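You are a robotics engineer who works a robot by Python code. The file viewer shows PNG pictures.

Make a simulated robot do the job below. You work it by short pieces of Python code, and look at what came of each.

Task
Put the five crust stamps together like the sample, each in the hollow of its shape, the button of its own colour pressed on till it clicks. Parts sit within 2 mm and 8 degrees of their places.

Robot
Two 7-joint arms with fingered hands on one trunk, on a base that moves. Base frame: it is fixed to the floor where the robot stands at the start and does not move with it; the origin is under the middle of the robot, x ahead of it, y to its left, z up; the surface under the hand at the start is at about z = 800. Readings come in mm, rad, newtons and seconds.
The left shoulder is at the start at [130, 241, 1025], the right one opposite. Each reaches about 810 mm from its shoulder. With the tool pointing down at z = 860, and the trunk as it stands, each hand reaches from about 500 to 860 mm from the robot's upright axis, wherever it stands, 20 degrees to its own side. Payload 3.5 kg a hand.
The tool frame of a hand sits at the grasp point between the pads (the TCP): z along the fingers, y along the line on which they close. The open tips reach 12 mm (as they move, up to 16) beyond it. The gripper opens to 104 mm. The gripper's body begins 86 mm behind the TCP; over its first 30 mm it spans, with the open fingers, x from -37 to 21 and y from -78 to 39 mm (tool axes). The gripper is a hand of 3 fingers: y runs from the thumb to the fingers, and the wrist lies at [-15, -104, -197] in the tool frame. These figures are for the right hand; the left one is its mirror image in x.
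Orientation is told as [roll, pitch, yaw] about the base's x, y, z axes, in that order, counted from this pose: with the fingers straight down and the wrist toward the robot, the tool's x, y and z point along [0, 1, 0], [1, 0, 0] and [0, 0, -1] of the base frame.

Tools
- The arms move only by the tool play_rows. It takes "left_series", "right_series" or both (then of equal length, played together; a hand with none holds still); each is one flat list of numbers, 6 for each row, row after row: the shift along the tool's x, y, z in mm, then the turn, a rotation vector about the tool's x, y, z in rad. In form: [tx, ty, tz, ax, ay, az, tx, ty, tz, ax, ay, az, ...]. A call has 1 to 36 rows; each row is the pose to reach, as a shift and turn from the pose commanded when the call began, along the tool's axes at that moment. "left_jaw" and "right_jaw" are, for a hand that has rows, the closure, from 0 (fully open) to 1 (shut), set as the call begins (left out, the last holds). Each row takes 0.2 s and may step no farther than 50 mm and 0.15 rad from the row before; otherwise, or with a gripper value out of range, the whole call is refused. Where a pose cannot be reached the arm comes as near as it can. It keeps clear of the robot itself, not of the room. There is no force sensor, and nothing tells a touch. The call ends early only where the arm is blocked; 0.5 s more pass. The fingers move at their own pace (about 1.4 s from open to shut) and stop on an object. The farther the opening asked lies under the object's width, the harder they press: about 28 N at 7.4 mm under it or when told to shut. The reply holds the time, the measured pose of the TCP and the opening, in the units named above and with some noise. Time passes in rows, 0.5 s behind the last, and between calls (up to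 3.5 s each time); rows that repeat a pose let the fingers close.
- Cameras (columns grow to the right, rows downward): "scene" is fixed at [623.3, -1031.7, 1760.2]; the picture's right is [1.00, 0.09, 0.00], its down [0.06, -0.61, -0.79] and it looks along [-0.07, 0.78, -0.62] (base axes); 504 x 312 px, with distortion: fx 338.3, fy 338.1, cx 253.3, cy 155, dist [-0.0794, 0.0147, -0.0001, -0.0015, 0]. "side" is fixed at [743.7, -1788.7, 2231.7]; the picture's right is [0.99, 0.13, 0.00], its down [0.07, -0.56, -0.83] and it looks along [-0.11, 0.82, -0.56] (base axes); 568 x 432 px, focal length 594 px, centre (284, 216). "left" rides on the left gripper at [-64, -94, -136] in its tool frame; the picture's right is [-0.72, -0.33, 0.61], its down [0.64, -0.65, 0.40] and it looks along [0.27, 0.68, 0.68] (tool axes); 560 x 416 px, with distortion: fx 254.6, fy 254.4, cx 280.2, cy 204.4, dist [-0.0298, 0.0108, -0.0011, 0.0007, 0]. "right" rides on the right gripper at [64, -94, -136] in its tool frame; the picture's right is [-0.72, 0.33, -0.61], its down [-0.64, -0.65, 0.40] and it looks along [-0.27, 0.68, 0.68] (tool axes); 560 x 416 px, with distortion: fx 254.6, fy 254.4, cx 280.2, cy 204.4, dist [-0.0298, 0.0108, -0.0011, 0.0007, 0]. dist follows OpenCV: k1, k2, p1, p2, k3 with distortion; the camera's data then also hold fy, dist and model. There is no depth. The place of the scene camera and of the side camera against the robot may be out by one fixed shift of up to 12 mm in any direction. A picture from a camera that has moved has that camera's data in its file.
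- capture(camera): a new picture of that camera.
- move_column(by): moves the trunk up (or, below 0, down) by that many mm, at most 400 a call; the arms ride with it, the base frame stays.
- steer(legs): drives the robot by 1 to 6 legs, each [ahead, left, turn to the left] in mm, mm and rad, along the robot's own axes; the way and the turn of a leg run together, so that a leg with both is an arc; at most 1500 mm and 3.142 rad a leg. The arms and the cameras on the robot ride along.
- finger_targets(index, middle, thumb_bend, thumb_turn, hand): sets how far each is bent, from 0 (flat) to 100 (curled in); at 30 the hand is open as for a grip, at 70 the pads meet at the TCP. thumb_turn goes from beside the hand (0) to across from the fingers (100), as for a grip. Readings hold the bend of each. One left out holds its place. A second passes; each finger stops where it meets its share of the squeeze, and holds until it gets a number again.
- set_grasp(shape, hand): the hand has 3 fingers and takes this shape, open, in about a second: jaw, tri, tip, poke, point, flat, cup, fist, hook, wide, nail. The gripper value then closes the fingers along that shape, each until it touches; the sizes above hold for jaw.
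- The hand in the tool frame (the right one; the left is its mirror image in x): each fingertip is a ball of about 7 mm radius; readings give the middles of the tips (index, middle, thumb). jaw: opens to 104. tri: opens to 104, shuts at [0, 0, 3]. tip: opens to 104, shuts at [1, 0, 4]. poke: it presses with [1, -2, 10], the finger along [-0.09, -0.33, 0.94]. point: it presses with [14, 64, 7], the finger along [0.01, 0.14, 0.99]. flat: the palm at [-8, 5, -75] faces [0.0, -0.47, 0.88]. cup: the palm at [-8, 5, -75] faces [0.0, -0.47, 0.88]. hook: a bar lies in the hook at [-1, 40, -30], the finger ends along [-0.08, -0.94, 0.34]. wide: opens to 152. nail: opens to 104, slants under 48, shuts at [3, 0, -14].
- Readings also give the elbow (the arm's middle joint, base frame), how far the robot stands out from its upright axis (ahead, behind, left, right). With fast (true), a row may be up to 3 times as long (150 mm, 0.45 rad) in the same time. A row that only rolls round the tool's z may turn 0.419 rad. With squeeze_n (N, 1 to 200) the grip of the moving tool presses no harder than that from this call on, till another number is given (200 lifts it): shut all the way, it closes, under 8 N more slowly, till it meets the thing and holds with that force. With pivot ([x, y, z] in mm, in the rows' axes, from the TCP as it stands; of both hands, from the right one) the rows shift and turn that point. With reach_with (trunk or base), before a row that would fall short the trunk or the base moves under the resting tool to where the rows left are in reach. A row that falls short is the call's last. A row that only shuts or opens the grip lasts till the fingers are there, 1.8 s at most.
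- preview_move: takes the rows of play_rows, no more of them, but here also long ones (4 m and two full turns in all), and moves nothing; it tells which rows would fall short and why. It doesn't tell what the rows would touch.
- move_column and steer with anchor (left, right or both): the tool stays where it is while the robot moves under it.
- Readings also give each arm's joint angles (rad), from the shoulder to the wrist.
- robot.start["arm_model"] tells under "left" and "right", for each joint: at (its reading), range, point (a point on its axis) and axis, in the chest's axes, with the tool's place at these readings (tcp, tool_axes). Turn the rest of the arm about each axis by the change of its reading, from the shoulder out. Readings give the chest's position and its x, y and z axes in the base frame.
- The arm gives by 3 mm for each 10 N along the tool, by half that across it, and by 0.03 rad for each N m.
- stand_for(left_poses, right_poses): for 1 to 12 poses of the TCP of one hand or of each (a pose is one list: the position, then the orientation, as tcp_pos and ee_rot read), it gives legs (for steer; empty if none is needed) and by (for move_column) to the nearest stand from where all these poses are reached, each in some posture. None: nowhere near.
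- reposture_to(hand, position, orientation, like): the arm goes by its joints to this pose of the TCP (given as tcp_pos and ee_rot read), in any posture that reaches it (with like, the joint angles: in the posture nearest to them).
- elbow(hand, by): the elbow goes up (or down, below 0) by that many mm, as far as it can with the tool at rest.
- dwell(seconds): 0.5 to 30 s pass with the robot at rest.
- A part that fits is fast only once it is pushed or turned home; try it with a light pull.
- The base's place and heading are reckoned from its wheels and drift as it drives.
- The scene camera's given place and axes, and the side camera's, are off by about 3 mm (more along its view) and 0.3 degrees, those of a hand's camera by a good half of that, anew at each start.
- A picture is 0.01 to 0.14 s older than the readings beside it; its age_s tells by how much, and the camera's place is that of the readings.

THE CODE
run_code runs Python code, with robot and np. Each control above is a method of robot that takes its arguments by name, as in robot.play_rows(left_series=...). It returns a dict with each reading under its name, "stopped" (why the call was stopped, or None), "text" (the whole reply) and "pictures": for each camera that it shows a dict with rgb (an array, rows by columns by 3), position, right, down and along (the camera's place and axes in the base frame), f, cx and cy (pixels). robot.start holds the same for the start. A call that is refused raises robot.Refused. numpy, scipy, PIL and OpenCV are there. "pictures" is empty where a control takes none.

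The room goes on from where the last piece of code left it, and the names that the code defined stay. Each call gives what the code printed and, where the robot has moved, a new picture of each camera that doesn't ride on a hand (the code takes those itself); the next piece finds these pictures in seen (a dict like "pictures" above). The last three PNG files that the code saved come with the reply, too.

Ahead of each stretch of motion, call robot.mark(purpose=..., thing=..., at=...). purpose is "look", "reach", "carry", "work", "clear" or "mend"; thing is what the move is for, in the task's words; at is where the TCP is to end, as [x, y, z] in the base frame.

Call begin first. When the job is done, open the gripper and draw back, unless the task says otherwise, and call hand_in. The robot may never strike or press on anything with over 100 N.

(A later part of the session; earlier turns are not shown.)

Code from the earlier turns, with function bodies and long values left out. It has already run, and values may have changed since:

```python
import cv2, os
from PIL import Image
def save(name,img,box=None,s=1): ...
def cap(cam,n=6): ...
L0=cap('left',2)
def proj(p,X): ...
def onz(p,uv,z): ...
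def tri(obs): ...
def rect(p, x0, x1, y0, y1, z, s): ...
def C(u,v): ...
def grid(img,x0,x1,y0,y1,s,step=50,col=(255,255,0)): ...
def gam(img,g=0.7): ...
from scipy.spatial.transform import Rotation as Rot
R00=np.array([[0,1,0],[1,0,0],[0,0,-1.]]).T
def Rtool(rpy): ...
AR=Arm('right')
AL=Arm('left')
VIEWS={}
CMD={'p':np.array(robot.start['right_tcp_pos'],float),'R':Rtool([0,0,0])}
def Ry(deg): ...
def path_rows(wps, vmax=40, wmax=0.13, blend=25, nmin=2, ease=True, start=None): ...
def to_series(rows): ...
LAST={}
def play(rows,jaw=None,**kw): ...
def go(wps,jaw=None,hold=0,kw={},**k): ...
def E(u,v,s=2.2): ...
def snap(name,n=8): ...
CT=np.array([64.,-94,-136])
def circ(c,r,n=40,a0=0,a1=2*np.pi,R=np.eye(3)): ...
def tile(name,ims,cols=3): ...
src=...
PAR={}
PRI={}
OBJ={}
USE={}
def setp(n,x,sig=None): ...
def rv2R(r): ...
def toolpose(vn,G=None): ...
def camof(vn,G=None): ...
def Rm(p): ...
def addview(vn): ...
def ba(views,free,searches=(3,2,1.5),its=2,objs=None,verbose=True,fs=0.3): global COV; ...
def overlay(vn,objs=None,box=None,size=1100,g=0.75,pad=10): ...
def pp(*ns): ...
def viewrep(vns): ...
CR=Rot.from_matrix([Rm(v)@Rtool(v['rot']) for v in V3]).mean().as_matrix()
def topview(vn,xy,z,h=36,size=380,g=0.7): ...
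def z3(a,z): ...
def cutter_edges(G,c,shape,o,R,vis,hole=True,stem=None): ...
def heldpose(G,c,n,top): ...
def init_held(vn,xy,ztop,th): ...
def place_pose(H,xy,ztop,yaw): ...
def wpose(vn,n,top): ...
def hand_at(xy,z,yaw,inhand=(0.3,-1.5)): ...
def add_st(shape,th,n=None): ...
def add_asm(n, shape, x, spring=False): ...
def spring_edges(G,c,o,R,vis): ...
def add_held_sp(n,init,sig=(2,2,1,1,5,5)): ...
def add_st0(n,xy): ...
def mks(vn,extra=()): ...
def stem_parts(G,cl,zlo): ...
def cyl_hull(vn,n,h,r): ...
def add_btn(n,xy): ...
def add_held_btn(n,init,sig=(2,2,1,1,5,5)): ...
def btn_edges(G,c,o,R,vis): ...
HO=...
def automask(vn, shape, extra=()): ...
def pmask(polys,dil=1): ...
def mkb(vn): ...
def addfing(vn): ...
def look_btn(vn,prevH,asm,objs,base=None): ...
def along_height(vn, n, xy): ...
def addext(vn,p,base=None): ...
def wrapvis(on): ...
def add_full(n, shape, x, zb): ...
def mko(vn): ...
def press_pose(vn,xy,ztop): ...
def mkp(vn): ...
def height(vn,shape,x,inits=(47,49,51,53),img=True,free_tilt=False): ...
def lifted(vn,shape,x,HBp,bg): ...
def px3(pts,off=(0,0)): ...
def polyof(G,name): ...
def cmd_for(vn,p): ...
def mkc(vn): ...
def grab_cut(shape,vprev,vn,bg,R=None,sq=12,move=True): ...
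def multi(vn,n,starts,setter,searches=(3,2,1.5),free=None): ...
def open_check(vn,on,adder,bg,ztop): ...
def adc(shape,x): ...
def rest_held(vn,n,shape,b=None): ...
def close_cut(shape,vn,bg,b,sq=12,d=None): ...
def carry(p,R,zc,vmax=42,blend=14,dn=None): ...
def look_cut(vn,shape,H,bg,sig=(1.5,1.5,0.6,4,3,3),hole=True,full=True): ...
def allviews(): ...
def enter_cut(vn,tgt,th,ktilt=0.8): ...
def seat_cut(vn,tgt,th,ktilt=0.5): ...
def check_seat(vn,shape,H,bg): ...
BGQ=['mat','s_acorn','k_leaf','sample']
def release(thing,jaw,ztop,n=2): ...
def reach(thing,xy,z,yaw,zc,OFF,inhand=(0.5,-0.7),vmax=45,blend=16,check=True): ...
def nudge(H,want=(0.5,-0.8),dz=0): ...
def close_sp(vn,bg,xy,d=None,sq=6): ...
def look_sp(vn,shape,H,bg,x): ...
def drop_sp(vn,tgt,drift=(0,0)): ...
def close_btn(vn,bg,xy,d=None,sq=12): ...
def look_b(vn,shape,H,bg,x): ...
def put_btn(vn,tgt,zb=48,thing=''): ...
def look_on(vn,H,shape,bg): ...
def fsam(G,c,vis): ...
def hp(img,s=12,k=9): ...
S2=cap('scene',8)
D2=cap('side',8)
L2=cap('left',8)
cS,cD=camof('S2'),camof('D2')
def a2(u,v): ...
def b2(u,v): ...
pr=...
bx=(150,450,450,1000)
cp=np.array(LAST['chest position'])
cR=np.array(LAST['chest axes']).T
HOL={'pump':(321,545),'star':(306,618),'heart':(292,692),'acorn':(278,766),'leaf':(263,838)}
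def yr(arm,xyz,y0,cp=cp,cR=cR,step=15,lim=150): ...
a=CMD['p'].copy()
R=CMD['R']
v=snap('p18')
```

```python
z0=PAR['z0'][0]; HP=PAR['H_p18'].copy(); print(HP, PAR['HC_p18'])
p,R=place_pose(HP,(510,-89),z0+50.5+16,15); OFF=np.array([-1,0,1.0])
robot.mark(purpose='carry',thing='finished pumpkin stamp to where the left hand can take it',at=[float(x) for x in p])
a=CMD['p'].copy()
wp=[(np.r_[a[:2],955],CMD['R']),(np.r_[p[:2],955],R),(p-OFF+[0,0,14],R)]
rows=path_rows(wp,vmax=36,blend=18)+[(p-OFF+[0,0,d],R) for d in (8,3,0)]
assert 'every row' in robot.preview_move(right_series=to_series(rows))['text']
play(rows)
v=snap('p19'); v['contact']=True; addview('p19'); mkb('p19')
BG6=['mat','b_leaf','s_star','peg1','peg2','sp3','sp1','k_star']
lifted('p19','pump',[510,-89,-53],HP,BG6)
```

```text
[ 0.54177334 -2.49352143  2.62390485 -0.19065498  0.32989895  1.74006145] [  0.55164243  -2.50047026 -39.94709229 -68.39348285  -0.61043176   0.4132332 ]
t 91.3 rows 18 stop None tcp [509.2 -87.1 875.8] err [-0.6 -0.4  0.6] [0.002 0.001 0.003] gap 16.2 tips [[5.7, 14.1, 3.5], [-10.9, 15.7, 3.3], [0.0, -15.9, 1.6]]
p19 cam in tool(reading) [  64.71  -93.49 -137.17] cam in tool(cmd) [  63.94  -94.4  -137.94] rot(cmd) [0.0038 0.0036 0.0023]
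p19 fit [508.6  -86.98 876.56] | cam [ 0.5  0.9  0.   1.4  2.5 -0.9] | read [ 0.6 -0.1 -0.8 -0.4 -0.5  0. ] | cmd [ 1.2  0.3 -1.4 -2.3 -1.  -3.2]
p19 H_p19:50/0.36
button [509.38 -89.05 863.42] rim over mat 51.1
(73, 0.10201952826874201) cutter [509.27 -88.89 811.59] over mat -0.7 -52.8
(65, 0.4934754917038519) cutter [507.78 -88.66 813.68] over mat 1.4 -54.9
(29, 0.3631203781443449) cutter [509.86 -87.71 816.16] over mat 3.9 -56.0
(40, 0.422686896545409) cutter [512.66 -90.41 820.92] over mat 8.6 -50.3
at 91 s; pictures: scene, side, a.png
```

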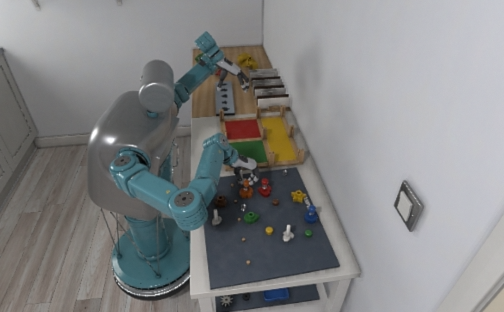

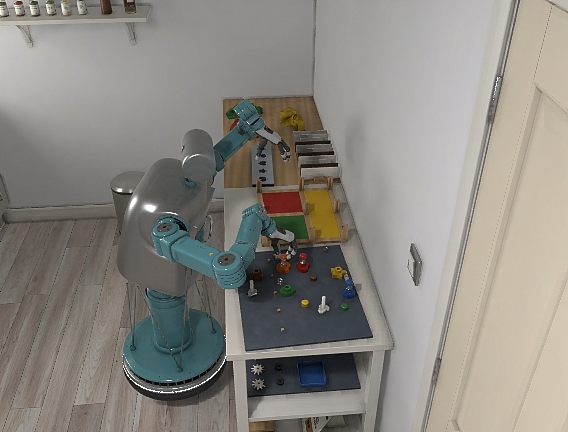

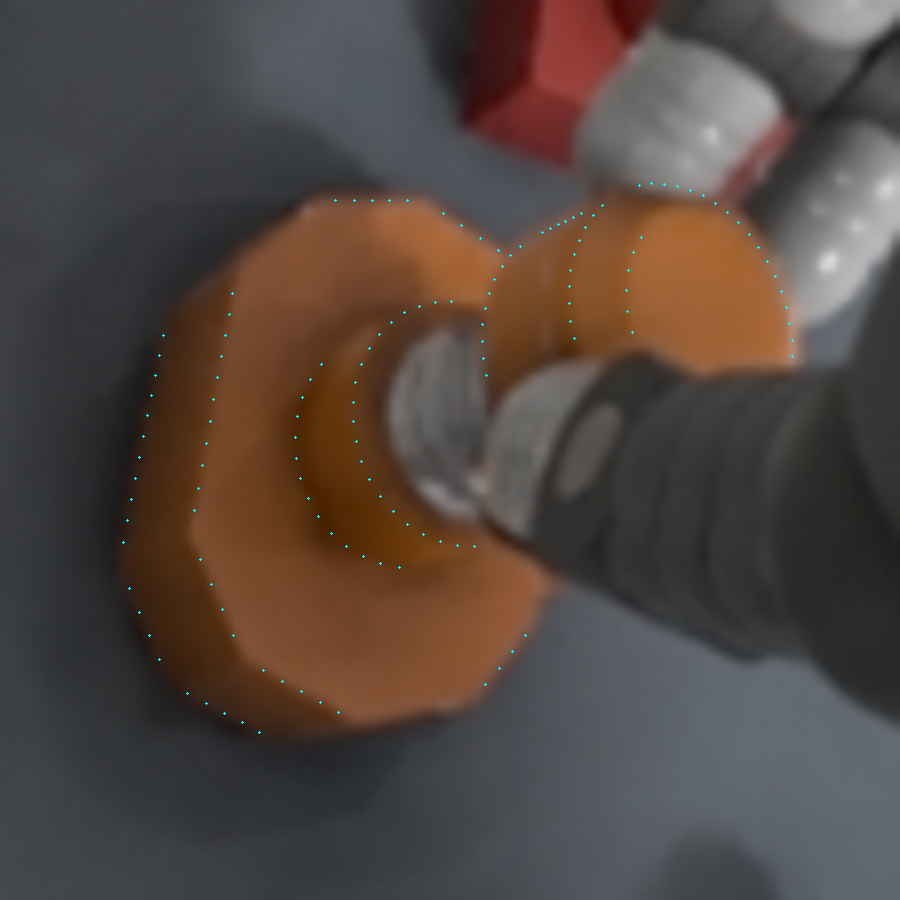

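```python
def ps(xy,z,yaw): return [float(xy[0]),float(xy[1]),float(z),0,0,float(np.radians(yaw))]
LS=(418,-238); LC=(540,-220); AC=(417,-147); SP5=(360,-60); HOs=(510,-89)
tests={'leaf R 45/-77':dict(right_poses=[ps(LC,840,45),ps(LS,840,-77),ps(LS,910,-77)]),
'leaf R 70/-52':dict(right_poses=[ps(LC,840,70),ps(LS,840,-52),ps(LS,910,-52)]),
'leaf R 0':dict(right_poses=[ps(LS,840,0),ps(LS,910,0)]),
'leaf R 60':dict(right_poses=[ps(LS,855,60),ps(LS,910,60)]),
'acorn cutter R -45':dict(right_poses=[ps(AC,840,-45),ps(AC,910,-45)]),
'acorn cutter L -50':dict(left_poses=[ps(AC,840,-50),ps(AC,910,-50),ps(SP5,826,-40),ps((627,-131),825,-20)]),
'leaf stamp L':dict(left_poses=[ps(LS,876,-60),ps(LS,950,-60),ps(HOL['leaf'],870,60),ps(HOL['leaf'],940,60)]),
'star L':dict(left_poses=[ps((712,-94),840,-25),ps((712,-94),910,-25),ps((657,39),826,-10)]),
'far R':dict(right_poses=[ps((746,-271),825,0),ps((712,-94),840,10),ps((657,39),826,20)])}
for k,v in tests.items(): print(k,'|',robot.stand_for(**v)['text'].replace('\n',' '))
def margin(arm,xyz,yaw,q=None):
    best=None
    for q0 in ([q] if q is not None else [])+[arm.q0]+[np.clip(arm.q0+np.random.randn(7)*0.5,arm.rng[:,0],arm.rng[:,1]) for _ in range(2)]:
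        for m in (0.3,0.2,0.1,0.03):
            if best and m<=best[0]: break
            q2,ok=arm.ik(cR.T@(np.array(xyz)-cp),cR.T@Rtool([0,0,np.radians(yaw)]),q0,it=40,margin=m)
            if ok: best=(m,np.round(q2,2)); break
    return best
for yw in (-100,-85,-70,-55,0,50,65): print('leaf stamp R',yw,margin(AR,[*LS,840],yw))
for yw in (-90,-70,-50,-30): print('leaf stamp L',yw,margin(AL,[*LS,876],yw))
```

```text
leaf R 45/-77 | legs: [] by: 0.0
leaf R 70/-52 | legs: [] by: 100.0
leaf R 0 | legs: [[-75.0, 0.0, 0.0]] by: 0.0
leaf R 60 | legs: [] by: 0.0
acorn cutter R -45 | legs: [] by: 0.0
acorn cutter L -50 | legs: [[-75.0, 0.0, 0.0], [0.0, 0.0, -0.262]] by: -100.0
leaf stamp L | legs: [[-75.0, 150.0, 0.0], [0.0, 0.0, -0.524]] by: 0.0
star L | legs: [[0.0, 0.0, -0.524]] by: 0.0
far R | legs: [[0.0, 0.0, 0.262]] by: 0.0
leaf stamp R -100 None
leaf stamp R -85 (0.03, array([ 2.74,  0.37, -2.43,  2.33,  1.85, -1.41,  2.97]))
leaf stamp R -70 (0.03, array([ 2.23,  0.72, -1.87,  2.43,  1.52, -1.95,  2.87]))
leaf stamp R -55 None
leaf stamp R 0 None
leaf stamp R 50 (0.03, array([ 1.15,  1.48, -0.75,  2.46,  1.54, -1.03,  0.1 ]))
leaf stamp R 65 (0.1, array([ 1.17,  1.43, -0.76,  2.36,  1.74, -1.08, -0.27]))
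leaf stamp L -90 (0.1, array([ 1.86, -0.24, -1.38,  1.38,  1.48, -1.12,  0.05]))
leaf stamp L -70 (0.1, array([ 1.92, -0.24, -1.44,  1.5 ,  1.26, -1.14,  0.58]))
leaf stamp L -50 (0.1, array([ 2.  , -0.29, -1.5 ,  1.54,  1.13, -1.26,  1.04]))
leaf stamp L -30 None
at 91 s; pictures: scene, side
```

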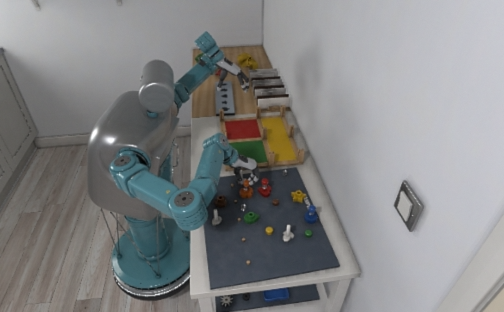

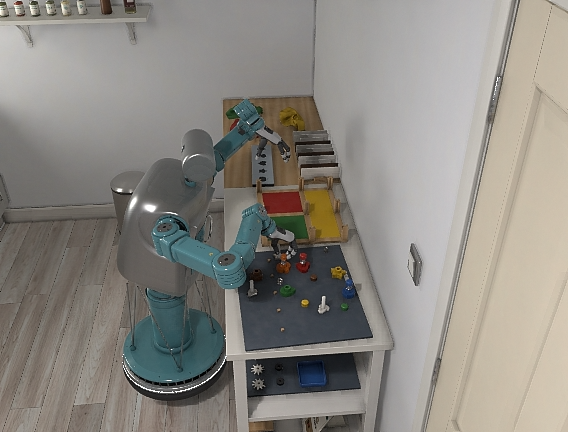

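```python
CMDS={'right':CMD,'left':{'p':np.array([412.0,264.3,1078.4]),'R':Ry(0)}}
CTS={'right':CT.copy(),'left':np.array([-64.,-94,-136])}
Mx=np.diag([-1,1,1.]); CRS={'right':CR.copy(),'left':Mx@CR@Mx}
print(np.round(Rm(L2)@Rtool(LAST['left_ee_rot']),3),np.round(CRS['left'],3))
MN={'right':'mount','left':'mountL'}; setp('mountL',np.zeros(6),[1.5]*3+[0.6]*3)
SIDE='right'
def use(s):
    global SIDE,CMD
    SIDE=s; CMD=CMDS[s]
def series(side,rows):
    C_=CMDS[side]; s=[]
    for p,R in rows: s+=list(C_['R'].T@(p-C_['p']))+list(Rot.from_matrix(C_['R'].T@R).as_rotvec())
    return [float(x) for x in s]
def play2(rows,jaws={},**kw):
    n=max(len(r) for r in rows.values()); a={}
    for s in rows:
        rows[s]=list(rows[s])+[rows[s][-1]]*(n-len(rows[s])); a[s+'_series']=series(s,rows[s])
        if jaws.get(s) is not None: a[s+'_jaw']=float(jaws[s])
    r=robot.play_rows(**a,**kw); LAST.clear(); LAST.update(r)
    for s in rows:
        C_=CMDS[s]; C_['p'],C_['R']=np.array(rows[s][-1][0],float),rows[s][-1][1]
        m=np.array(r[s+'_tcp_pos']); dr=Rot.from_matrix(Rtool(r[s+'_ee_rot'])@C_['R'].T).as_rotvec()
        print(s,'t',r['clock'],'rows',n,'stop',r['stopped'],'tcp',m,'err',np.round(m-C_['p'],1),np.round(dr,3),'gap',r[s+'_finger_gap'],'tips',r[s+'_fingertips'])
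    if r['stopped']: print(r['text']); raise RuntimeError('stopped')
    return r
def play(rows,jaw=None,**kw): return play2({SIDE:rows},{SIDE:jaw},**kw)
def prev(wps,**k):
    r=robot.preview_move(**{SIDE+'_series':series(SIDE,path_rows(wps,**k))}); print(r['text'].split('\n')[0] if 'every row' in r['text'] else r['text']); return r
def snap(name,n=8):
    s=SIDE; robot.capture(camera=s); robot.capture(camera=s)
    v=cap(s,n); v.pop('all'); v.update(side=s,tcp=np.array(LAST[s+'_tcp_pos']),rot=np.array(LAST[s+'_ee_rot']),tips=np.array(LAST[s+'_fingertips']),cmd=dict(CMD),q=LAST[s+'_joint angles']); VIEWS[name]=v
    return v
def camof(vn,G=None):
    G=G or PAR; v=VIEWS[vn]; s=v.get('side','right'); p,R=toolpose(vn,G); m=G[MN[s]]
    M=CRS[s]@rv2R(m[3:]/200)@R.T
    c={k:v[k] for k in ('f','fy','cx','cy','dist','rgb','f32','mask') if k in v}
    c.update(position=p+R@(CTS[s]+m[:3]),M=M,right=M[0],down=M[1],along=M[2],tp=p,tR=R,name=vn); return c
def addview(vn):
    v=VIEWS[vn]; s=v.get('side','right'); v['f32']=v['rgb'].astype(np.float32)
    Ra=Rm(v).T@CRS[s]; pa=v['position']-Ra@CTS[s]; Rb=Rtool(v['rot']); pb=v['tcp']
    v['pa'],v['Ra']=pa,Ra; v['p0']=(pa+pb)/2; v['R0']=Rot.from_matrix([Ra,Rb]).mean().as_matrix()
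    if s=='left': v['epoch']='L'
    setp('v:'+vn,np.zeros(6),[0.7]*3+[0.4]*3)
i0=src.index('def ba('); i1=src.index('def overlay(')
exec(src[i0:i1].replace("['v:'+vn,'mount']","['v:'+vn,MN[VIEWS[vn].get('side','right')]]").replace("pn=='mount'","pn[:5]=='mount'"))
def pmask(polys,dil=1):
    m=np.zeros((416,560),np.uint8)
    for p in polys:
        p=np.array(p,float)
        if SIDE=='left': p[:,0]=560.4-p[:,0]
        cv2.fillPoly(m,[np.round(p).astype(np.int32)],1)
    return cv2.dilate(m,np.ones((dil,dil),np.uint8))>0
def mko(vn): VIEWS[vn]['mask']=pmask([np.array(HO)/2.2],5)
z0=PAR['z0'][0]; XPU=np.array([509.0,-88.7,-52.8])
use('right'); release('finished pumpkin stamp',0.62,915)
pr_,Rr=hand_at(PAR['s_acorn'][:2],z0+54,40,(0,-0.3)); pr_=pr_-[-1,0,1]
wr=[(np.r_[CMD['p'][:2],918],CMD['R']),(np.r_[pr_[:2],912],Rr),(pr_,Rr)]
assert 'every row' in prev(wr)['text']; rr=path_rows(wr,vmax=42,blend=12)
use('left'); pl,Rl=hand_at(XPU[:2],905,-20,(0.5,0.4))
wl=[(np.r_[pl[:2],945],Rl),(pl,Rl)]
assert 'every row' in prev(wl+[(pl-[0,0,30],Rl)])['text']; rl=[(CMD['p'],CMD['R'])]*2+path_rows(wl,vmax=42,blend=20)
robot.mark(purpose='reach',thing='finished pumpkin stamp with the left hand (right hand on to the acorn stamp)',at=[float(pl[0]),float(pl[1]),876.])
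play2({'right':rr,'left':rl},{'left':0.58})
v=snap('L1'); addview('L1'); mko('L1'); save('a.png',gam(v['rgb'],0.8),None,2.2)
```

```text
[[-0.719 -0.326  0.614]
 [ 0.641 -0.653  0.404]
 [ 0.269  0.684  0.678]] [[-0.719 -0.325  0.614]
 [ 0.64  -0.653  0.405]
 [ 0.269  0.685  0.677]]
right t 92.8 rows 2 stop None tcp [509.2 -87.  875.5] err [-0.6 -0.3  0.3] [0.002 0.001 0.003] gap 39.6 tips [[5.2, 26.7, 5.0], [-11.1, 26.5, 4.0], [-0.4, -27.5, 3.1]]
every row is in reach
left hand would fall short: row 10, 11, 12, 13 (row 10: the arm would meet the other arm; short by 14.0 mm and 0.017 rad; the last pose is in reach with the trunk moved by 100.0 mm; with reach_with the robot looks for a place from which the rows are in reach)
left fingertips at the last pose, as now bent (base frame): [[562.0, -114.0, 873.0], [568.0, -99.0, 872.0], [454.0, -69.0, 874.0]]
Traceback (most recent call last):
  File "code81", line 62, in <module>
    assert 'every row' in prev(wl+[(pl-[0,0,30],Rl)])['text']; rl=[(CMD['p'],CMD['R'])]*2+path_rows(wl,vmax=42,blend=20)
           ^^^^^^^^^^^^^^^^^^^^^^^^^^^^^^^^^^^^^^^^^^^^^^^^^^
AssertionError
at 93 s; pictures: scene, side
```

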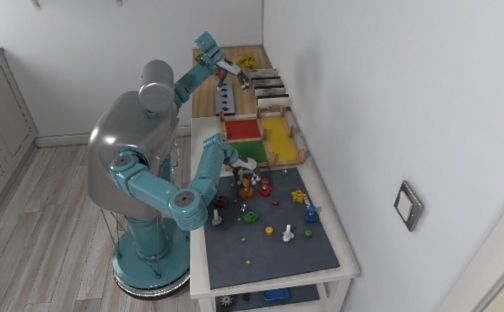

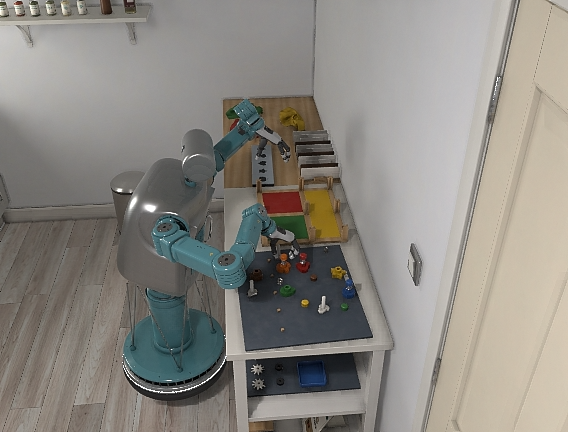

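```python
def prev2(rows):
    n=max(len(r) for r in rows.values()); a={s+'_series':series(s,list(r)+[r[-1]]*(n-len(r))) for s,r in rows.items()}
    r=robot.preview_move(**a); print(r['text']); return 'every row' in r['text']
rl=[(CMD['p'],CMD['R'])]*2+path_rows(wl,vmax=42,blend=20)
assert prev2({'right':rr,'left':rl+[(pl-[0,0,30],Rl)]})
robot.mark(purpose='reach',thing='finished pumpkin stamp with the left hand (right hand on to the acorn stamp)',at=[float(pl[0]),float(pl[1]),876.])
play2({'right':rr,'left':rl},{'left':0.58})
v=snap('L1'); addview('L1'); mko('L1'); save('a.png',gam(v['rgb'],0.8),None,2.2)
```

```text
every row is in reach
left fingertips at the last pose, as now bent (base frame): [[562.0, -114.0, 873.0], [568.0, -99.0, 872.0], [454.0, -69.0, 874.0]]
right fingertips at the last pose, as now bent (base frame): [[689.0, -265.0, 862.0], [701.0, -278.0, 862.0], [652.0, -305.0, 863.0]]
right t 96.1 rows 14 stop None tcp [ 673.4 -285.8  867.2] err [-0.9  0.1  1.9] [-0.004 -0.002 -0.003] gap 39.6 tips [[5.2, 26.7, 5.0], [-11.1, 26.5, 4.0], [-0.4, -27.5, 3.1]]
left t 96.1 rows 14 stop None tcp [510.9 -87.7 905.7] err [2.5 1.2 0.7] [-0.001 -0.002 -0.002] gap 43.8 tips [[-6.1, 29.4, 4.7], [11.7, 28.2, 3.9], [-0.3, -29.8, 2.9]]
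at 96 s; pictures: scene, side, a.png
```

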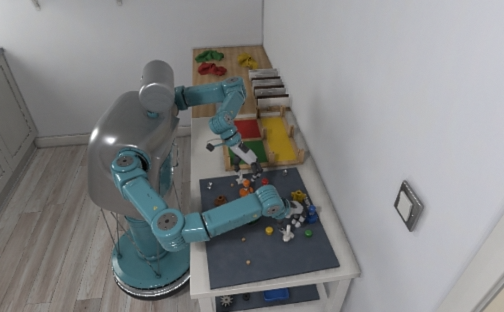

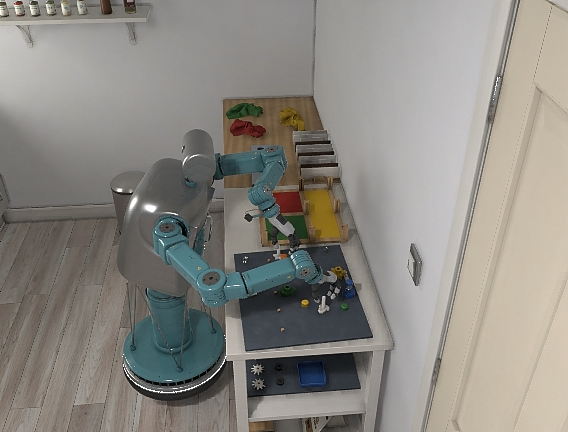

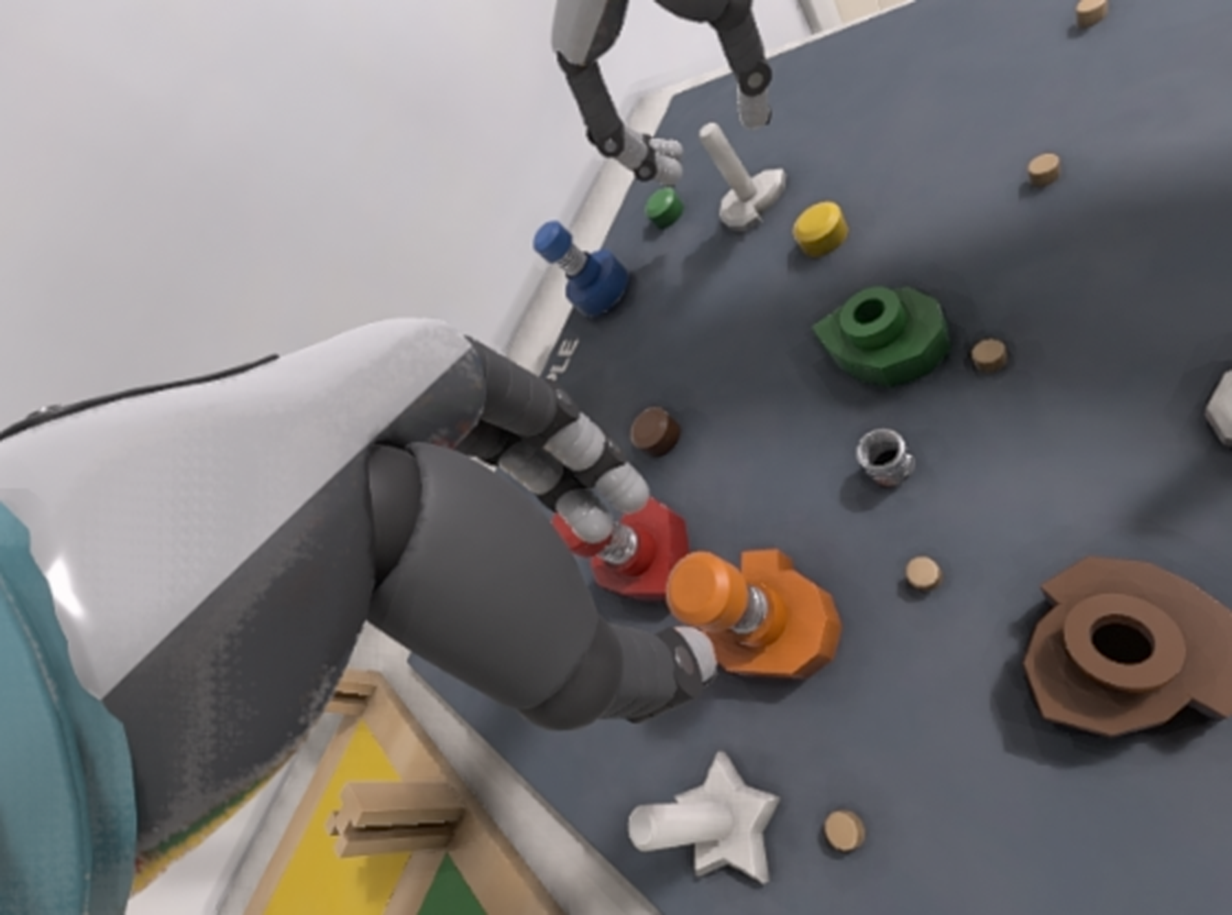

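```python
v=VIEWS['L1']; print({k:v[k] for k in ('f','fy','cx','cy','dist')})
LH=np.array([(0,435),(270,355),(400,316),(470,335),(555,385),(600,425),(650,480),(648,510),(610,520),(600,545),(575,540),(590,590),(612,622),(690,625),(718,650),(710,690),(640,725),(560,730),(370,625),(250,790),(135,895),(0,915)])/2.2
LHm=np.c_[560.4-LH[:,0],LH[:,1]]
v['mask']=pmask([LHm],5)
add_full('f_pump','pump',XPU,51)
# the leaf stamp, from the close picture p8
z0=PAR['z0'][0]; c8=camof('p8')
top=onz(c8,E(447,690),z0+59.5)[0]; tip=onz(c8,E(395,823),z0+3)[0]; print(top,tip,np.degrees(np.arctan2(*(tip-top)[1::-1])))
tile('c.png',[topview('p8',top,z0+3,size=600),topview('p9',top,z0+3,size=600)])
USE['L1']=['mat','b_leaf','b_acorn','s_star','k_star','k_leaf','k_acorn','peg1','peg2','peg3','peg4','peg5','sp3','sample','s_acorn']
PRI['v:L1']=(np.zeros(6),np.array([3]*3+[2.]*3))
ba(['L1'],lambda k:k=='v:L1',searches=(9,7,5,4,3,2,1.5)); pp('v:L1')
PRI['v:L1']=(np.zeros(6),np.array([0.7]*3+[0.4]*3)); USE['L1'].append('f_pump')
ba(['L1'],lambda k:k in('v:L1','mountL','f_pump','f_pump_b'),searches=(2,1.5,1.5),its=3); pp('mountL','mount','f_pump','f_pump_b'); viewrep(['L1'])
Image.fromarray(overlay('L1',box=(200,0,560,416),size=1000)).save('a.png')
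```

```text
{'f': 254.6, 'fy': 254.4, 'cx': 280.2, 'cy': 204.4, 'dist': array([-0.0298,  0.0108, -0.0011,  0.0007,  0.    ])}
[ 414.97992488 -239.24241588  871.78868072] [ 406.49398495 -263.62646699  815.28868072] -109.18850473116964
L1 mat:40/0.15 b_leaf:123/0.11 b_acorn:97/0.24 s_star:97/0.15 k_star:82/0.10 k_leaf:82/0.15 k_acorn:82/0.15 peg1:20/0.13 peg2:20/0.21 peg3:20/0.12 peg4:20/0.11 peg5:3/0.09 sp3:74/0.29 sample:171/0.23 s_acorn:89/0.15
  v:L1 [ 3.52 -0.34 -1.24 -0.05  1.03  0.  ] +-[0.05 0.07 0.09 0.13 0.1  0.05]
L1 mat:39/0.13 b_leaf:123/0.11 b_acorn:97/0.26 s_star:97/0.14 k_star:82/0.11 k_leaf:82/0.14 k_acorn:82/0.16 peg1:20/0.14 peg2:20/0.20 peg3:20/0.11 peg4:20/0.11 sp3:74/0.29 sample:171/0.22 s_acorn:89/0.15 f_pump:144/0.12
  mountL [ 0.86  3.1   0.75 -0.54  0.24 -0.02] +-[0.68 0.67 0.66 0.33 0.34 0.33]
  mount [-0.75 -0.67  0.3  -0.84  0.    0.46] 
  f_pump [509.07 -89.04 -52.75] +-[0.09 0.13 0.75]
  f_pump_b [ 0.01 -0.24 52.04] +-[0.25 0.15 0.42]
L1 fit [510.57 -87.77 905.69] | cam [-1.7  0.   0.3  0.7 -0.  -0.7] | read [ 0.3  0.1  0.  -0.8 -3.8  0.4] | cmd [-2.2 -1.1 -0.7 -0.1 -2.   2.3]
at 96 s; pictures: c.png, a.png
```

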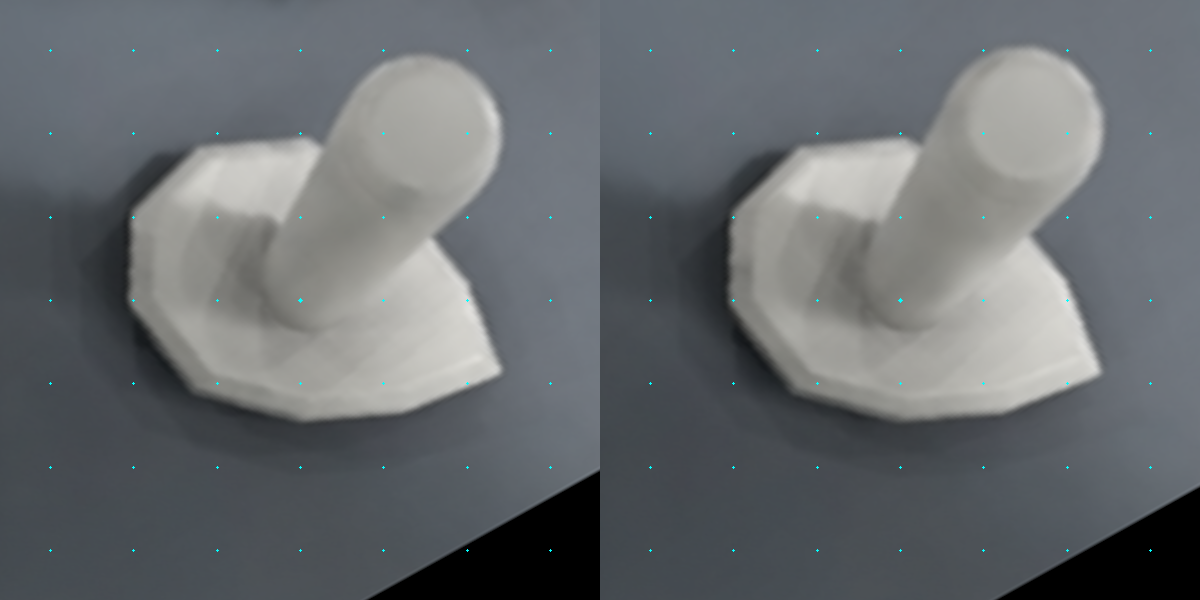

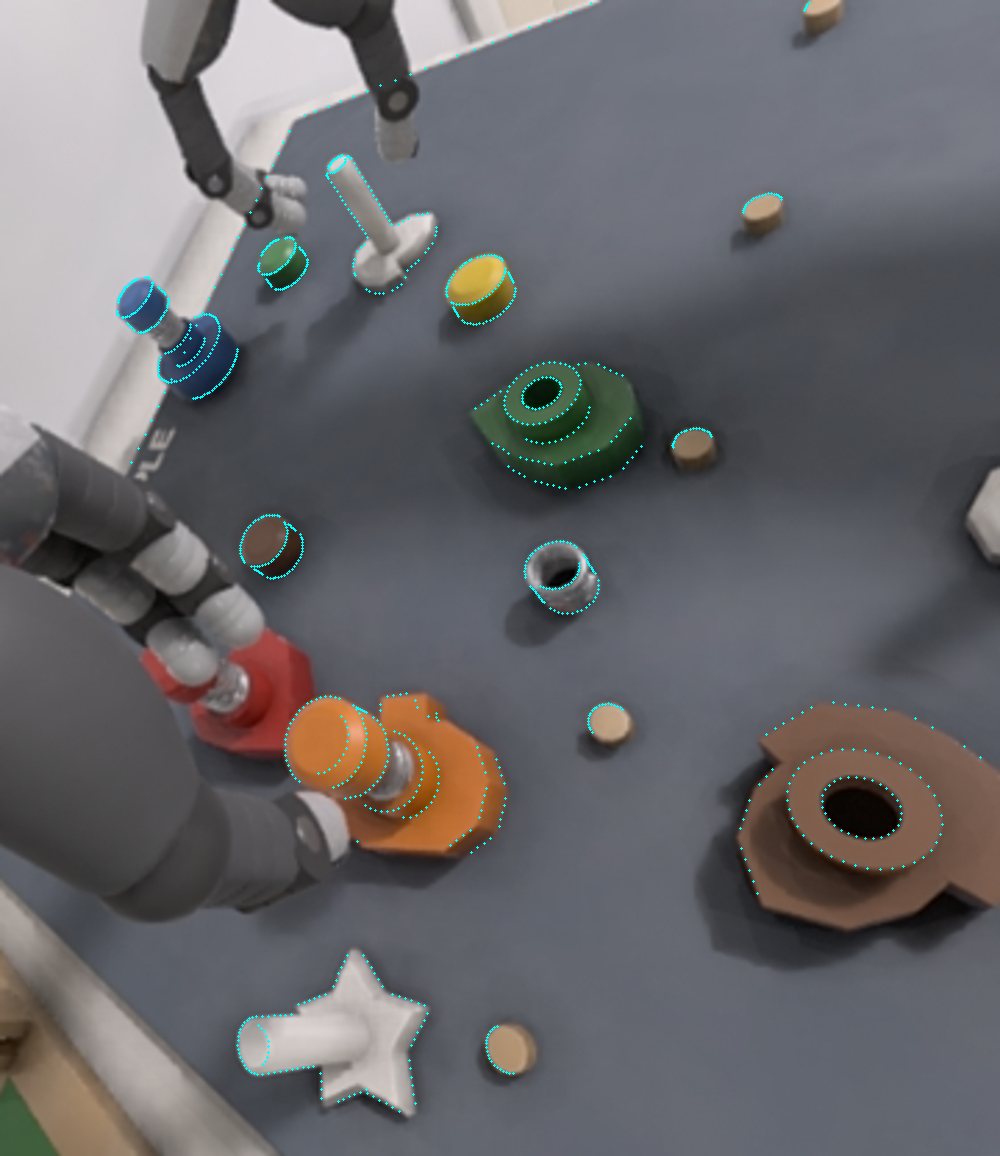

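```python
def handplane(vn,zt,mirror,h=45,size=600):
    c=camof(vn); s=size/(2*h); g=np.arange(size)/s-h
    Lf,Ah=np.meshgrid(-g,-g)
    if mirror: Lf=-Lf
    X=c['tp']+np.c_[Lf.ravel(),Ah.ravel(),np.full(Lf.size,zt)]@c['tR'].T
    uv=proj(c,X).reshape(size,size,2).astype(np.float32)
    return gam(cv2.remap(c['f32'],uv[...,0],uv[...,1],cv2.INTER_CUBIC),0.7)
a_=handplane('h16',3,False); b_=handplane('L1',3,True)
for im in (a_,b_):
    for k in range(-40,41,10):
        for j in range(-40,41,10): cv2.circle(im,(int(300+k*600/90),int(300+j*600/90)),2 if k==j==0 else 1,(0,255,255),-1)
ga=a_.mean(2);gb=b_.mean(2)
tile('a.png',[a_,b_,np.stack([ga,gb,gb],2)],2)
```

```text
at 96 s; pictures: a.png
```

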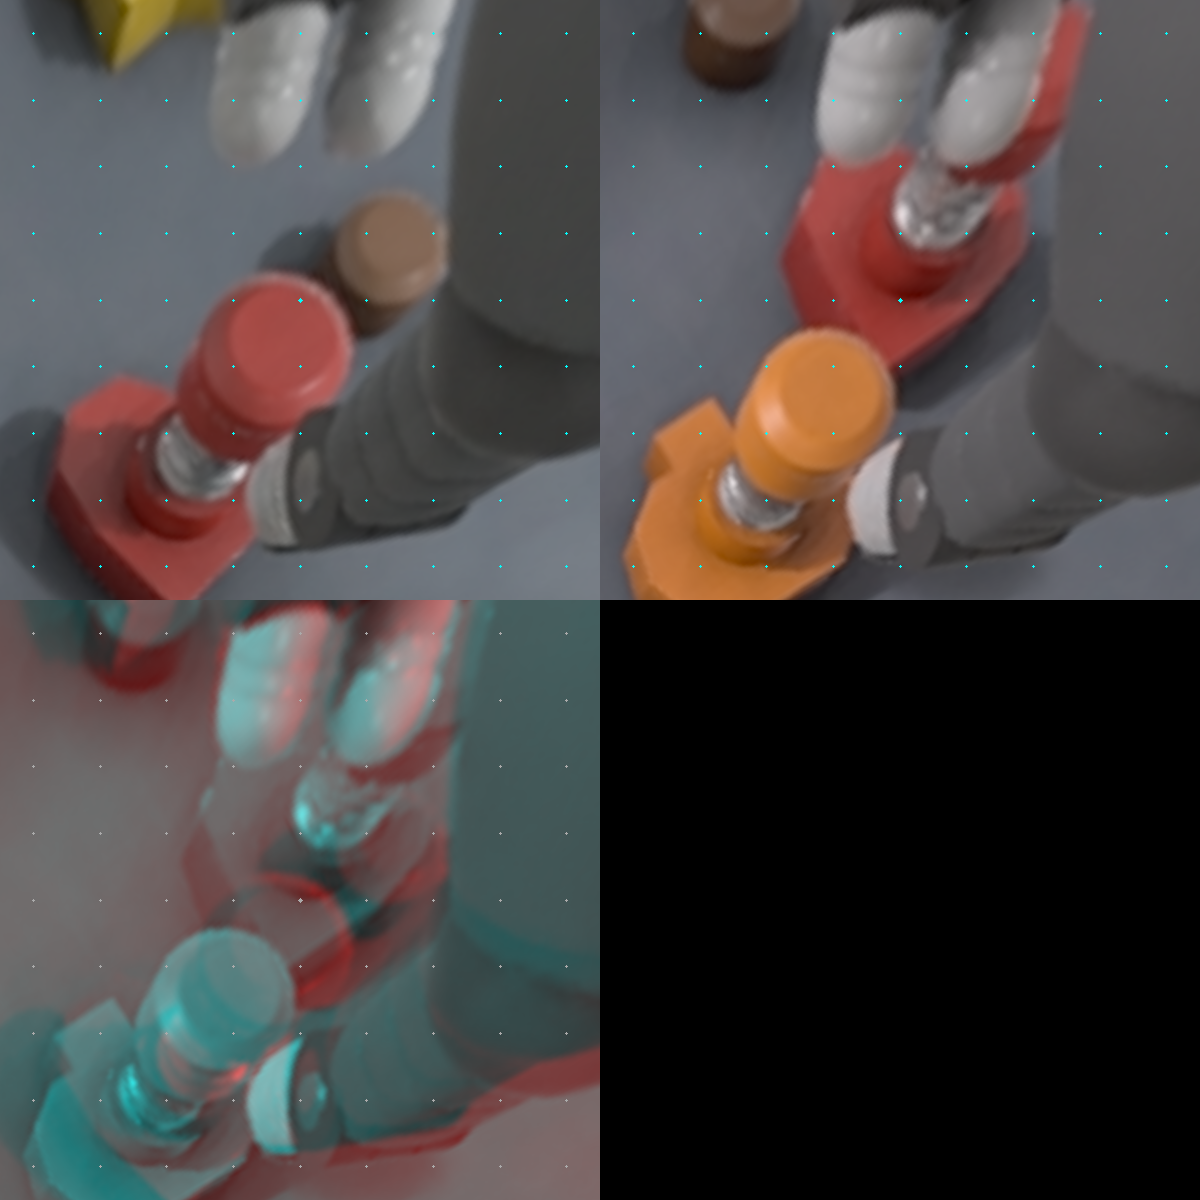

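```python
def pmask(polys,dil=1):
    m=np.zeros((416,560),np.uint8)
    for p in polys:
        p=np.array(p,float)
        if SIDE=='left': p[:,0]=560.4-p[:,0]; p+=[2.5,5]
        cv2.fillPoly(m,[np.round(p).astype(np.int32)],1)
    return cv2.dilate(m,np.ones((dil,dil),np.uint8))>0
def open_full(vn,shape,x,bg):
    v=snap(vn); addview(vn); mko(vn); n='f_%s_%s'%(shape,vn); add_full(n,shape,x,51.8); PRI[n+'_b']=(PAR[n+'_b'].copy(),np.array([0.5,0.5,1.0])); USE[vn]=list(bg)+[n]
    ba([vn],lambda k:k=='v:'+vn,objs=bg,searches=(5,4,3,2),verbose=False)
    multi(vn,n,[np.array(x)+[dx,dy,0] for dx,dy in((0,0),(2,0),(-2,0),(0,2),(0,-2))],lambda s: PAR.__setitem__(n,np.array(s,float)))
    ba([vn],lambda k:k in('v:'+vn,n,n+'_b'),searches=(2,1.5,1.5)); pp(n,n+'_b'); viewrep([vn])
    H=np.array(init_held(vn,PAR[n][:2]+PAR[n+'_b'][:2],PAR['z0'][0]+PAR[n+'_b'][2]+PAR['dbt'][0],0)); print('button top in hand',np.round(H[:3],2))
    Image.fromarray(overlay(vn,[n],size=800,pad=14)).save('b.png'); return n,H
z0=PAR['z0'][0]; R=CMD['R']
t=np.array([*PAR['f_pump'][:2],z0+52+16-3.3])-(R@R00.T)@[0.5,0.2,0]
go([(cmd_for('L1',t),R)],vmax=18)
BGL=['mat','b_leaf','b_acorn','s_star','k_star','k_leaf','k_acorn','peg1','peg2','peg3','peg4','sp3','sample']
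fn,H=open_full('L2','pump',PAR['f_pump'],BGL)
```

```text
left t 97.2 rows 4 stop None tcp [507.2 -90.3 876. ] err [ 0.8 -0.1 -0.3] [ 0.     0.    -0.002] gap 43.8 tips [[-6.1, 29.4, 4.7], [11.7, 28.2, 3.9], [-0.3, -29.8, 2.9]]
91.9 (136, 0.19593413535732096) [509.08 -89.24 -53.08]
91.8 (136, 0.19995564935800642) [509.08 -89.25 -53.09]
91.7 (136, 0.18621327103574653) [509.08 -89.26 -53.09]
L2 mat:38/0.13 b_leaf:121/0.11 b_acorn:97/0.27 s_star:101/0.18 k_star:82/0.08 k_leaf:82/0.10 k_acorn:56/0.13 peg1:20/0.12 peg2:20/0.19 peg3:20/0.09 peg4:20/0.09 sp3:75/0.26 sample:162/0.24 f_pump_L2:137/0.16
  f_pump_L2 [509.08 -89.01 -53.19] +-[0.09 0.13 0.72]
  f_pump_L2_b [-0.14 -0.35 51.94] +-[0.32 0.16 0.41]
L2 fit [509.06 -88.97 876.57] | cam [-1.  -0.4 -0.8  0.5  1.1  1.5] | read [-1.9 -1.3 -0.6  0.4 -2.5  1.2] | cmd [-2.7 -1.2 -0.3  0.4 -2.5  3.2]
button top in hand [ 0.02 -0.41  3.61]
at 97 s; pictures: scene, side, b.png
```

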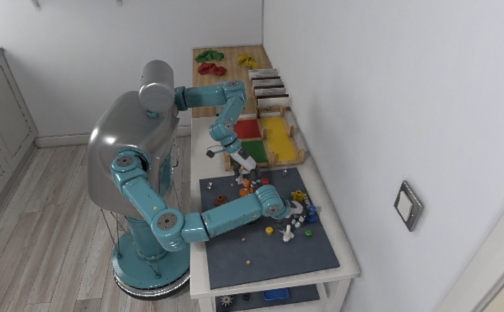

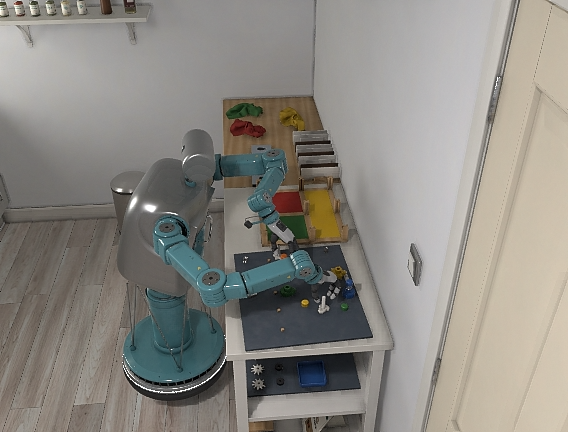

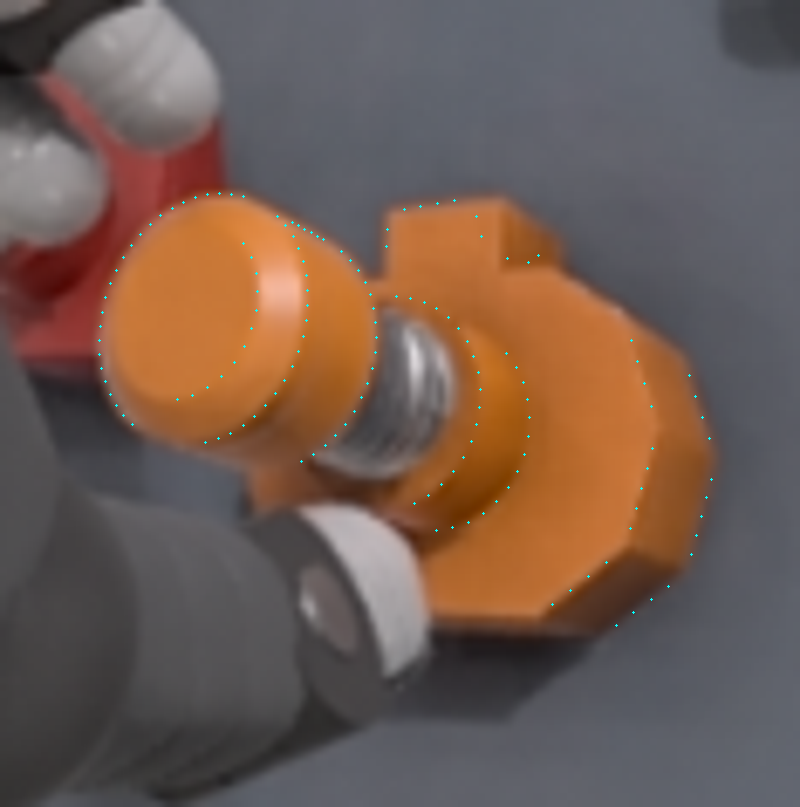

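```python
PAR['P_pump'][:4]=[19.5,-7,27.3,-6]; PRI['P_pump'][0][:4]=[19.5,-7,27.3,-6]
ba(['L1','L2','p12','p3','p1','p15'],lambda k:k=='P_pump',searches=(2.5,2,1.5),verbose=False); pp('P_pump')
setp('hang',[55.5],0.5)
def add_held_full(n,shape,init,hang=None,sig=(1.5,1.5,0.7,5,2.5,2.5)):
    setp(n,init,sig); setp(n+'_h',[55.5 if hang is None else hang[0],0,0],[0.5 if hang is None else hang[1],0.3,0.3])
    def f(G,c,vis):
        o,R=heldpose(G,c,n,G['dbt'][0]); h,dx,dy=G[n+'_h']; H=G['dcut'][0]
        Bt=btn_edges(G,c,o,R,vis)
        A=cutter_edges(G,c,shape,o+R@[dx,dy,-h],R,vis,hole=False,stem=[(10.5,H-1,H+19),(7.5,H,h),(14,h-1,h+16)])
        return np.r_[Bt[0],A[0]],np.r_[Bt[1],A[1]],np.r_[Bt[2],A[2]]
    OBJ[n]={'p':[n,n+'_h','dbt','dcut','P_'+shape],'held':True,'f':f}
def full_hull(vn,n,shape):
    o,R=heldpose(PAR,camof(vn),n,PAR['dbt'][0]); h=PAR[n+'_h'][0]; p=polyof(PAR,'P_'+shape)
    return [o+np.r_[z3(p,-h),z3(p,-h+17)]@R.T,o+np.r_[circ([0,0,-h+17],12.5)[0],circ([0,0,16],12.6)[0]]@R.T]
def full_rep(vn,n):
    o,R,th=wpose(vn,n,PAR['dbt'][0]); h,dx,dy=PAR[n+'_h']; b=o+R@[dx,dy,-h]
    print('rim',np.round(o,2),'cutter bottom',np.round(b,2),'heading %.1f'%th,'tilt',np.round(np.degrees(R[:2,2]),2),'hang %.2f'%h); return o,b,th
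def close_full(vn,shape,fn,bg,sq=14,d=None):
    if d is not None and np.linalg.norm(d)>0.8: play([(CMD['p']+d,CMD['R'])])
    play([(CMD['p'],CMD['R'])],jaw=1.0,squeeze_n=sq)
    v=snap(vn); v['contact']=True; addview(vn); mkb(vn); addfing(vn); n='H_'+vn; USE[vn]=list(bg)+[n]
    ba([vn],lambda k:k=='v:'+vn,objs=bg,searches=(4,3,2,1.5),verbose=False)
    x=PAR[fn]; H0=np.array(init_held(vn,x[:2],PAR['z0'][0]+52+PAR['dbt'][0],x[2])); add_held_full(n,shape,H0,hang=(52,0.3),sig=(3,3,0.3,6,2,2))
    multi(vn,n,[H0+[dx,dy,0,0,0,0] for dx,dy in((0,0),(2,0),(-2,0),(0,2),(0,-2),(0,4),(0,-4))],lambda s: PAR.__setitem__(n,np.array(s,float)))
    ba([vn],lambda k:k in(n,n+'_h'),objs=[n],searches=(1.5,1.5)); pp(n); full_rep(vn,n)
    Image.fromarray(overlay(vn,[n],size=800,pad=14)).save('b.png'); return PAR[n].copy()
HF=close_full('L3','pump',fn,BGL)
print('post a',tri([(camof('h1'),E(316,196)),(camof('h2'),E(484,105)),(L0,C(810,275))]))
print('post b',tri([(camof('h1'),E(453,143)),(camof('h2'),E(617,95)),(L0,C(697,235))]))
print('post near-left',tri([(L0,C(850,650)),(cS,np.array([222.,110.5]))]), onz(cS,a2(375,700),885))
```

```text
P_pump [ 18.1   -8.17  26.99  -7.53  27.04   7.87  20.     7.91  17.85  14.37  11.3   23.35  -0.97  27.14 -13.48  23.36 -21.03  13.18] +-[0.48 0.61 0.34 0.52 0.31 0.47 1.2  0.52 0.44 0.71 0.46 0.32 0.41 0.13 0.27 0.18 0.05 0.26]
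left t 98.7 rows 1 stop None tcp [507.  -90.4 875.8] err [ 0.6 -0.2 -0.5] [ 0.     0.    -0.002] gap 18.8 tips [[-6.0, 15.7, 3.6], [10.8, 13.0, 3.8], [0.1, -19.8, 2.5]]
78.5 (122, 0.17103642023099647) [ -2.29   0.82   3.79 -32.95   0.23  -0.08]
78.3 (121, 0.16582044637839624) [ -2.21   0.81   3.79 -32.92   0.24   0.01]
75.0 (118, 0.2441118520888159) [ -2.02   0.89   3.81 -32.87   0.18   0.23]
L3 H_L3:122/0.16
  H_L3 [ -2.29   0.82   3.78 -33.     0.16  -0.17] +-[0.24 0.15 0.27 0.59 0.32 0.36]
rim [506.99 -87.5  864.29] cutter bottom [506.99 -87.32 812.29] heading -53.2 tilt [-0.05 -0.1 ] hang 52.00
post a (array([588.99719118, 101.69577164, 880.36622979]), [array([-2.9,  1.7]), array([ 1.4, -0.2]), array([-1.3, -1. ])])
post b (array([712.47153466, 130.93494594, 879.23889291]), [array([-1.4,  1.3]), array([ 1.1, -0.6]), array([-0.6, -0.3])])
post near-left (array([358.31130038, 232.09382898, 990.75466105]), [array([-8.2, -6.5]), array([-1.4,  0.4])]) [[322.98116046 420.47710285 885.        ]]
at 99 s; pictures: scene, side, b.png
```

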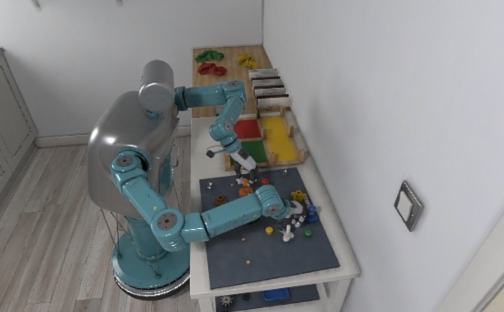

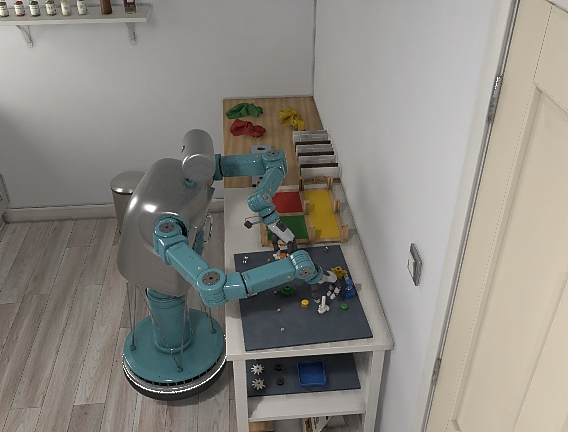

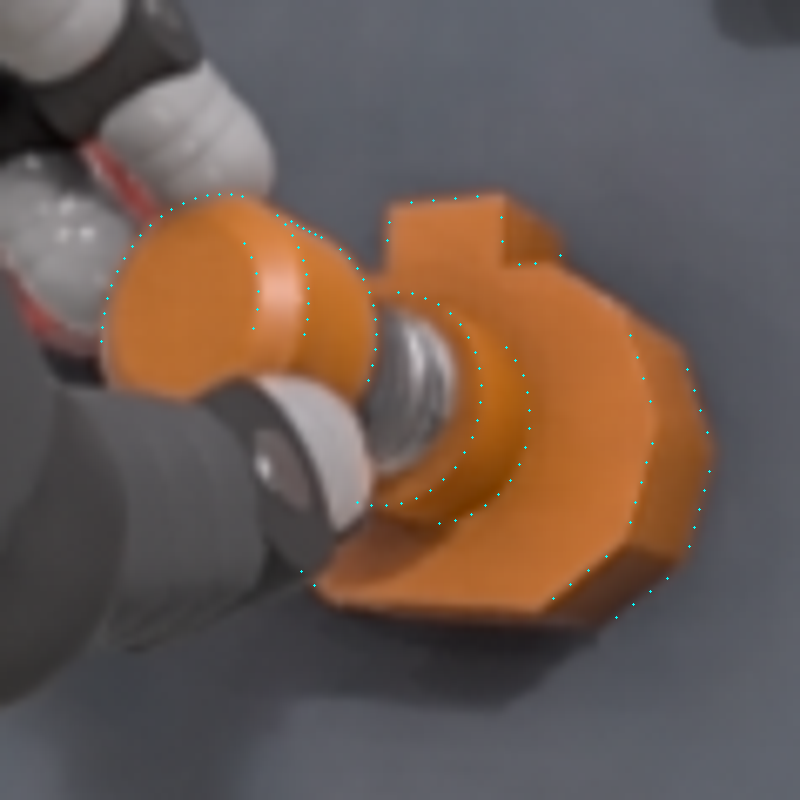

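```python
import inspect
print(HOL, HF, PAR['z0'], PAR['dcut'], PAR['dbt'])
for k in PAR:
    if k[:2] in('P_','Q_'): print(k,np.round(PAR[k],2))
a=cap('scene',12); b=cap('side',12)
save('a.png',gam(a['rgb'],0.8),None,2.4); save('b.png',gam(b['rgb'],0.8),None,2.2)
v=cap('left',4); save('c.png',gam(v['rgb'],0.8),None,2.2)
print(robot.start['text'][:1500])
```

```text
{'pump': (321, 545), 'star': (306, 618), 'heart': (292, 692), 'acorn': (278, 766), 'leaf': (263, 838)} [ -2.29314877   0.82461233   3.78220181 -33.00250189   0.1591443   -0.17081001] [812.28868072] [28.66119914 16.74988712  6.18023451 12.04970011] [15.94618318 12.52794704 12.81643828  8.95284412 12.40207646]
P_heart [ 27.5   10.02  17.76  -3.83  26.08 -17.18  23.78 -24.09  12.68 -21.31   2.42 -18.27]
P_leaf [ 30.63  19.55  11.25   7.62  17.64  -7.92  20.31 -21.19  12.96 -26.32]
P_acorn [ 28.61  20.71  11.96   9.86  16.59   0.59  17.16  -0.73  23.62 -16.48  20.37 -24.1    8.9  -24.82]
P_star [30.57 17.91]
Q_heart [ 21.4    7.38  13.82  -5.02  21.92 -14.97  19.95 -19.89  11.79 -17.22   3.49 -12.74]
Q_star [22.95 13.51]
P_pump [ 18.1   -8.17  26.99  -7.53  27.04   7.87  20.     7.91  17.85  14.37  11.3   23.35  -0.97  27.14 -13.48  23.36 -21.03  13.18]
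Q_pump [ 13.45  -2.68  22.93  -1.52  22.42   5.46  15.57   5.28  13.17  12.33   8.81  19.93  -1.3   22.31 -10.9   19.55 -15.11  13.3 ]
Q_acorn [ 23.94  18.04   8.64   8.2   12.81  -2.57  12.93  -4.38  18.97 -14.24  16.78 -19.68   8.22 -20.66]
clock: 0.0
left_tcp_pos: [411.7, 263.5, 1078.1]
left_ee_rot: [-0.001, 0.001, 0.0]
left_finger_gap: 103.7
left_shape: jaw
left_bend: [30.0, 30.0, 30.0, 97.0]
left_fingertips: [[-5.7, 58.2, 2.2], [10.6, 58.9, 4.4], [0.3, -58.4, 1.8]]
left_joint angles: [2.243, 1.068, -0.869, 2.217, 1.737, -2.011, 1.136]
left_elbow: [279.5, 494.0, 1100.3]
right_tcp_pos: [535.9, -199.8, 1086.2]
right_ee_rot: [0.002, -0.001, 0.001]
right_finger_gap: 103.4
right_shape: jaw
right_bend: [30.0, 30.0, 30.0, 97.0]
right_fingertips: [[6.2, 57.3, 3.1], [-10.7, 59.7, 3.4], [0.0, -58.5, 1.9]]
right_joint angles: [2.107, 0.684, -0.911, 1.838, 1.333, -2.011, 0.991]
right_elbow: [367.1, -414.9, 1096.9]
trunk travel left (down, up): [-125.0, 629.0]
robot x, y, heading: [-3.7, -1.2, 0.002]
stands out: [611.0, 240.0, 567.0, 489.0]
chest position: [111.0, -0.5, 1031.3]
chest axes: [[0.9513, 0.0, -0.3082], [0.0, 1.0, 0.0], [0.3082, 0.0, 0.9513]]
at 99 s; pictures: a.png, b.png, c.png
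```

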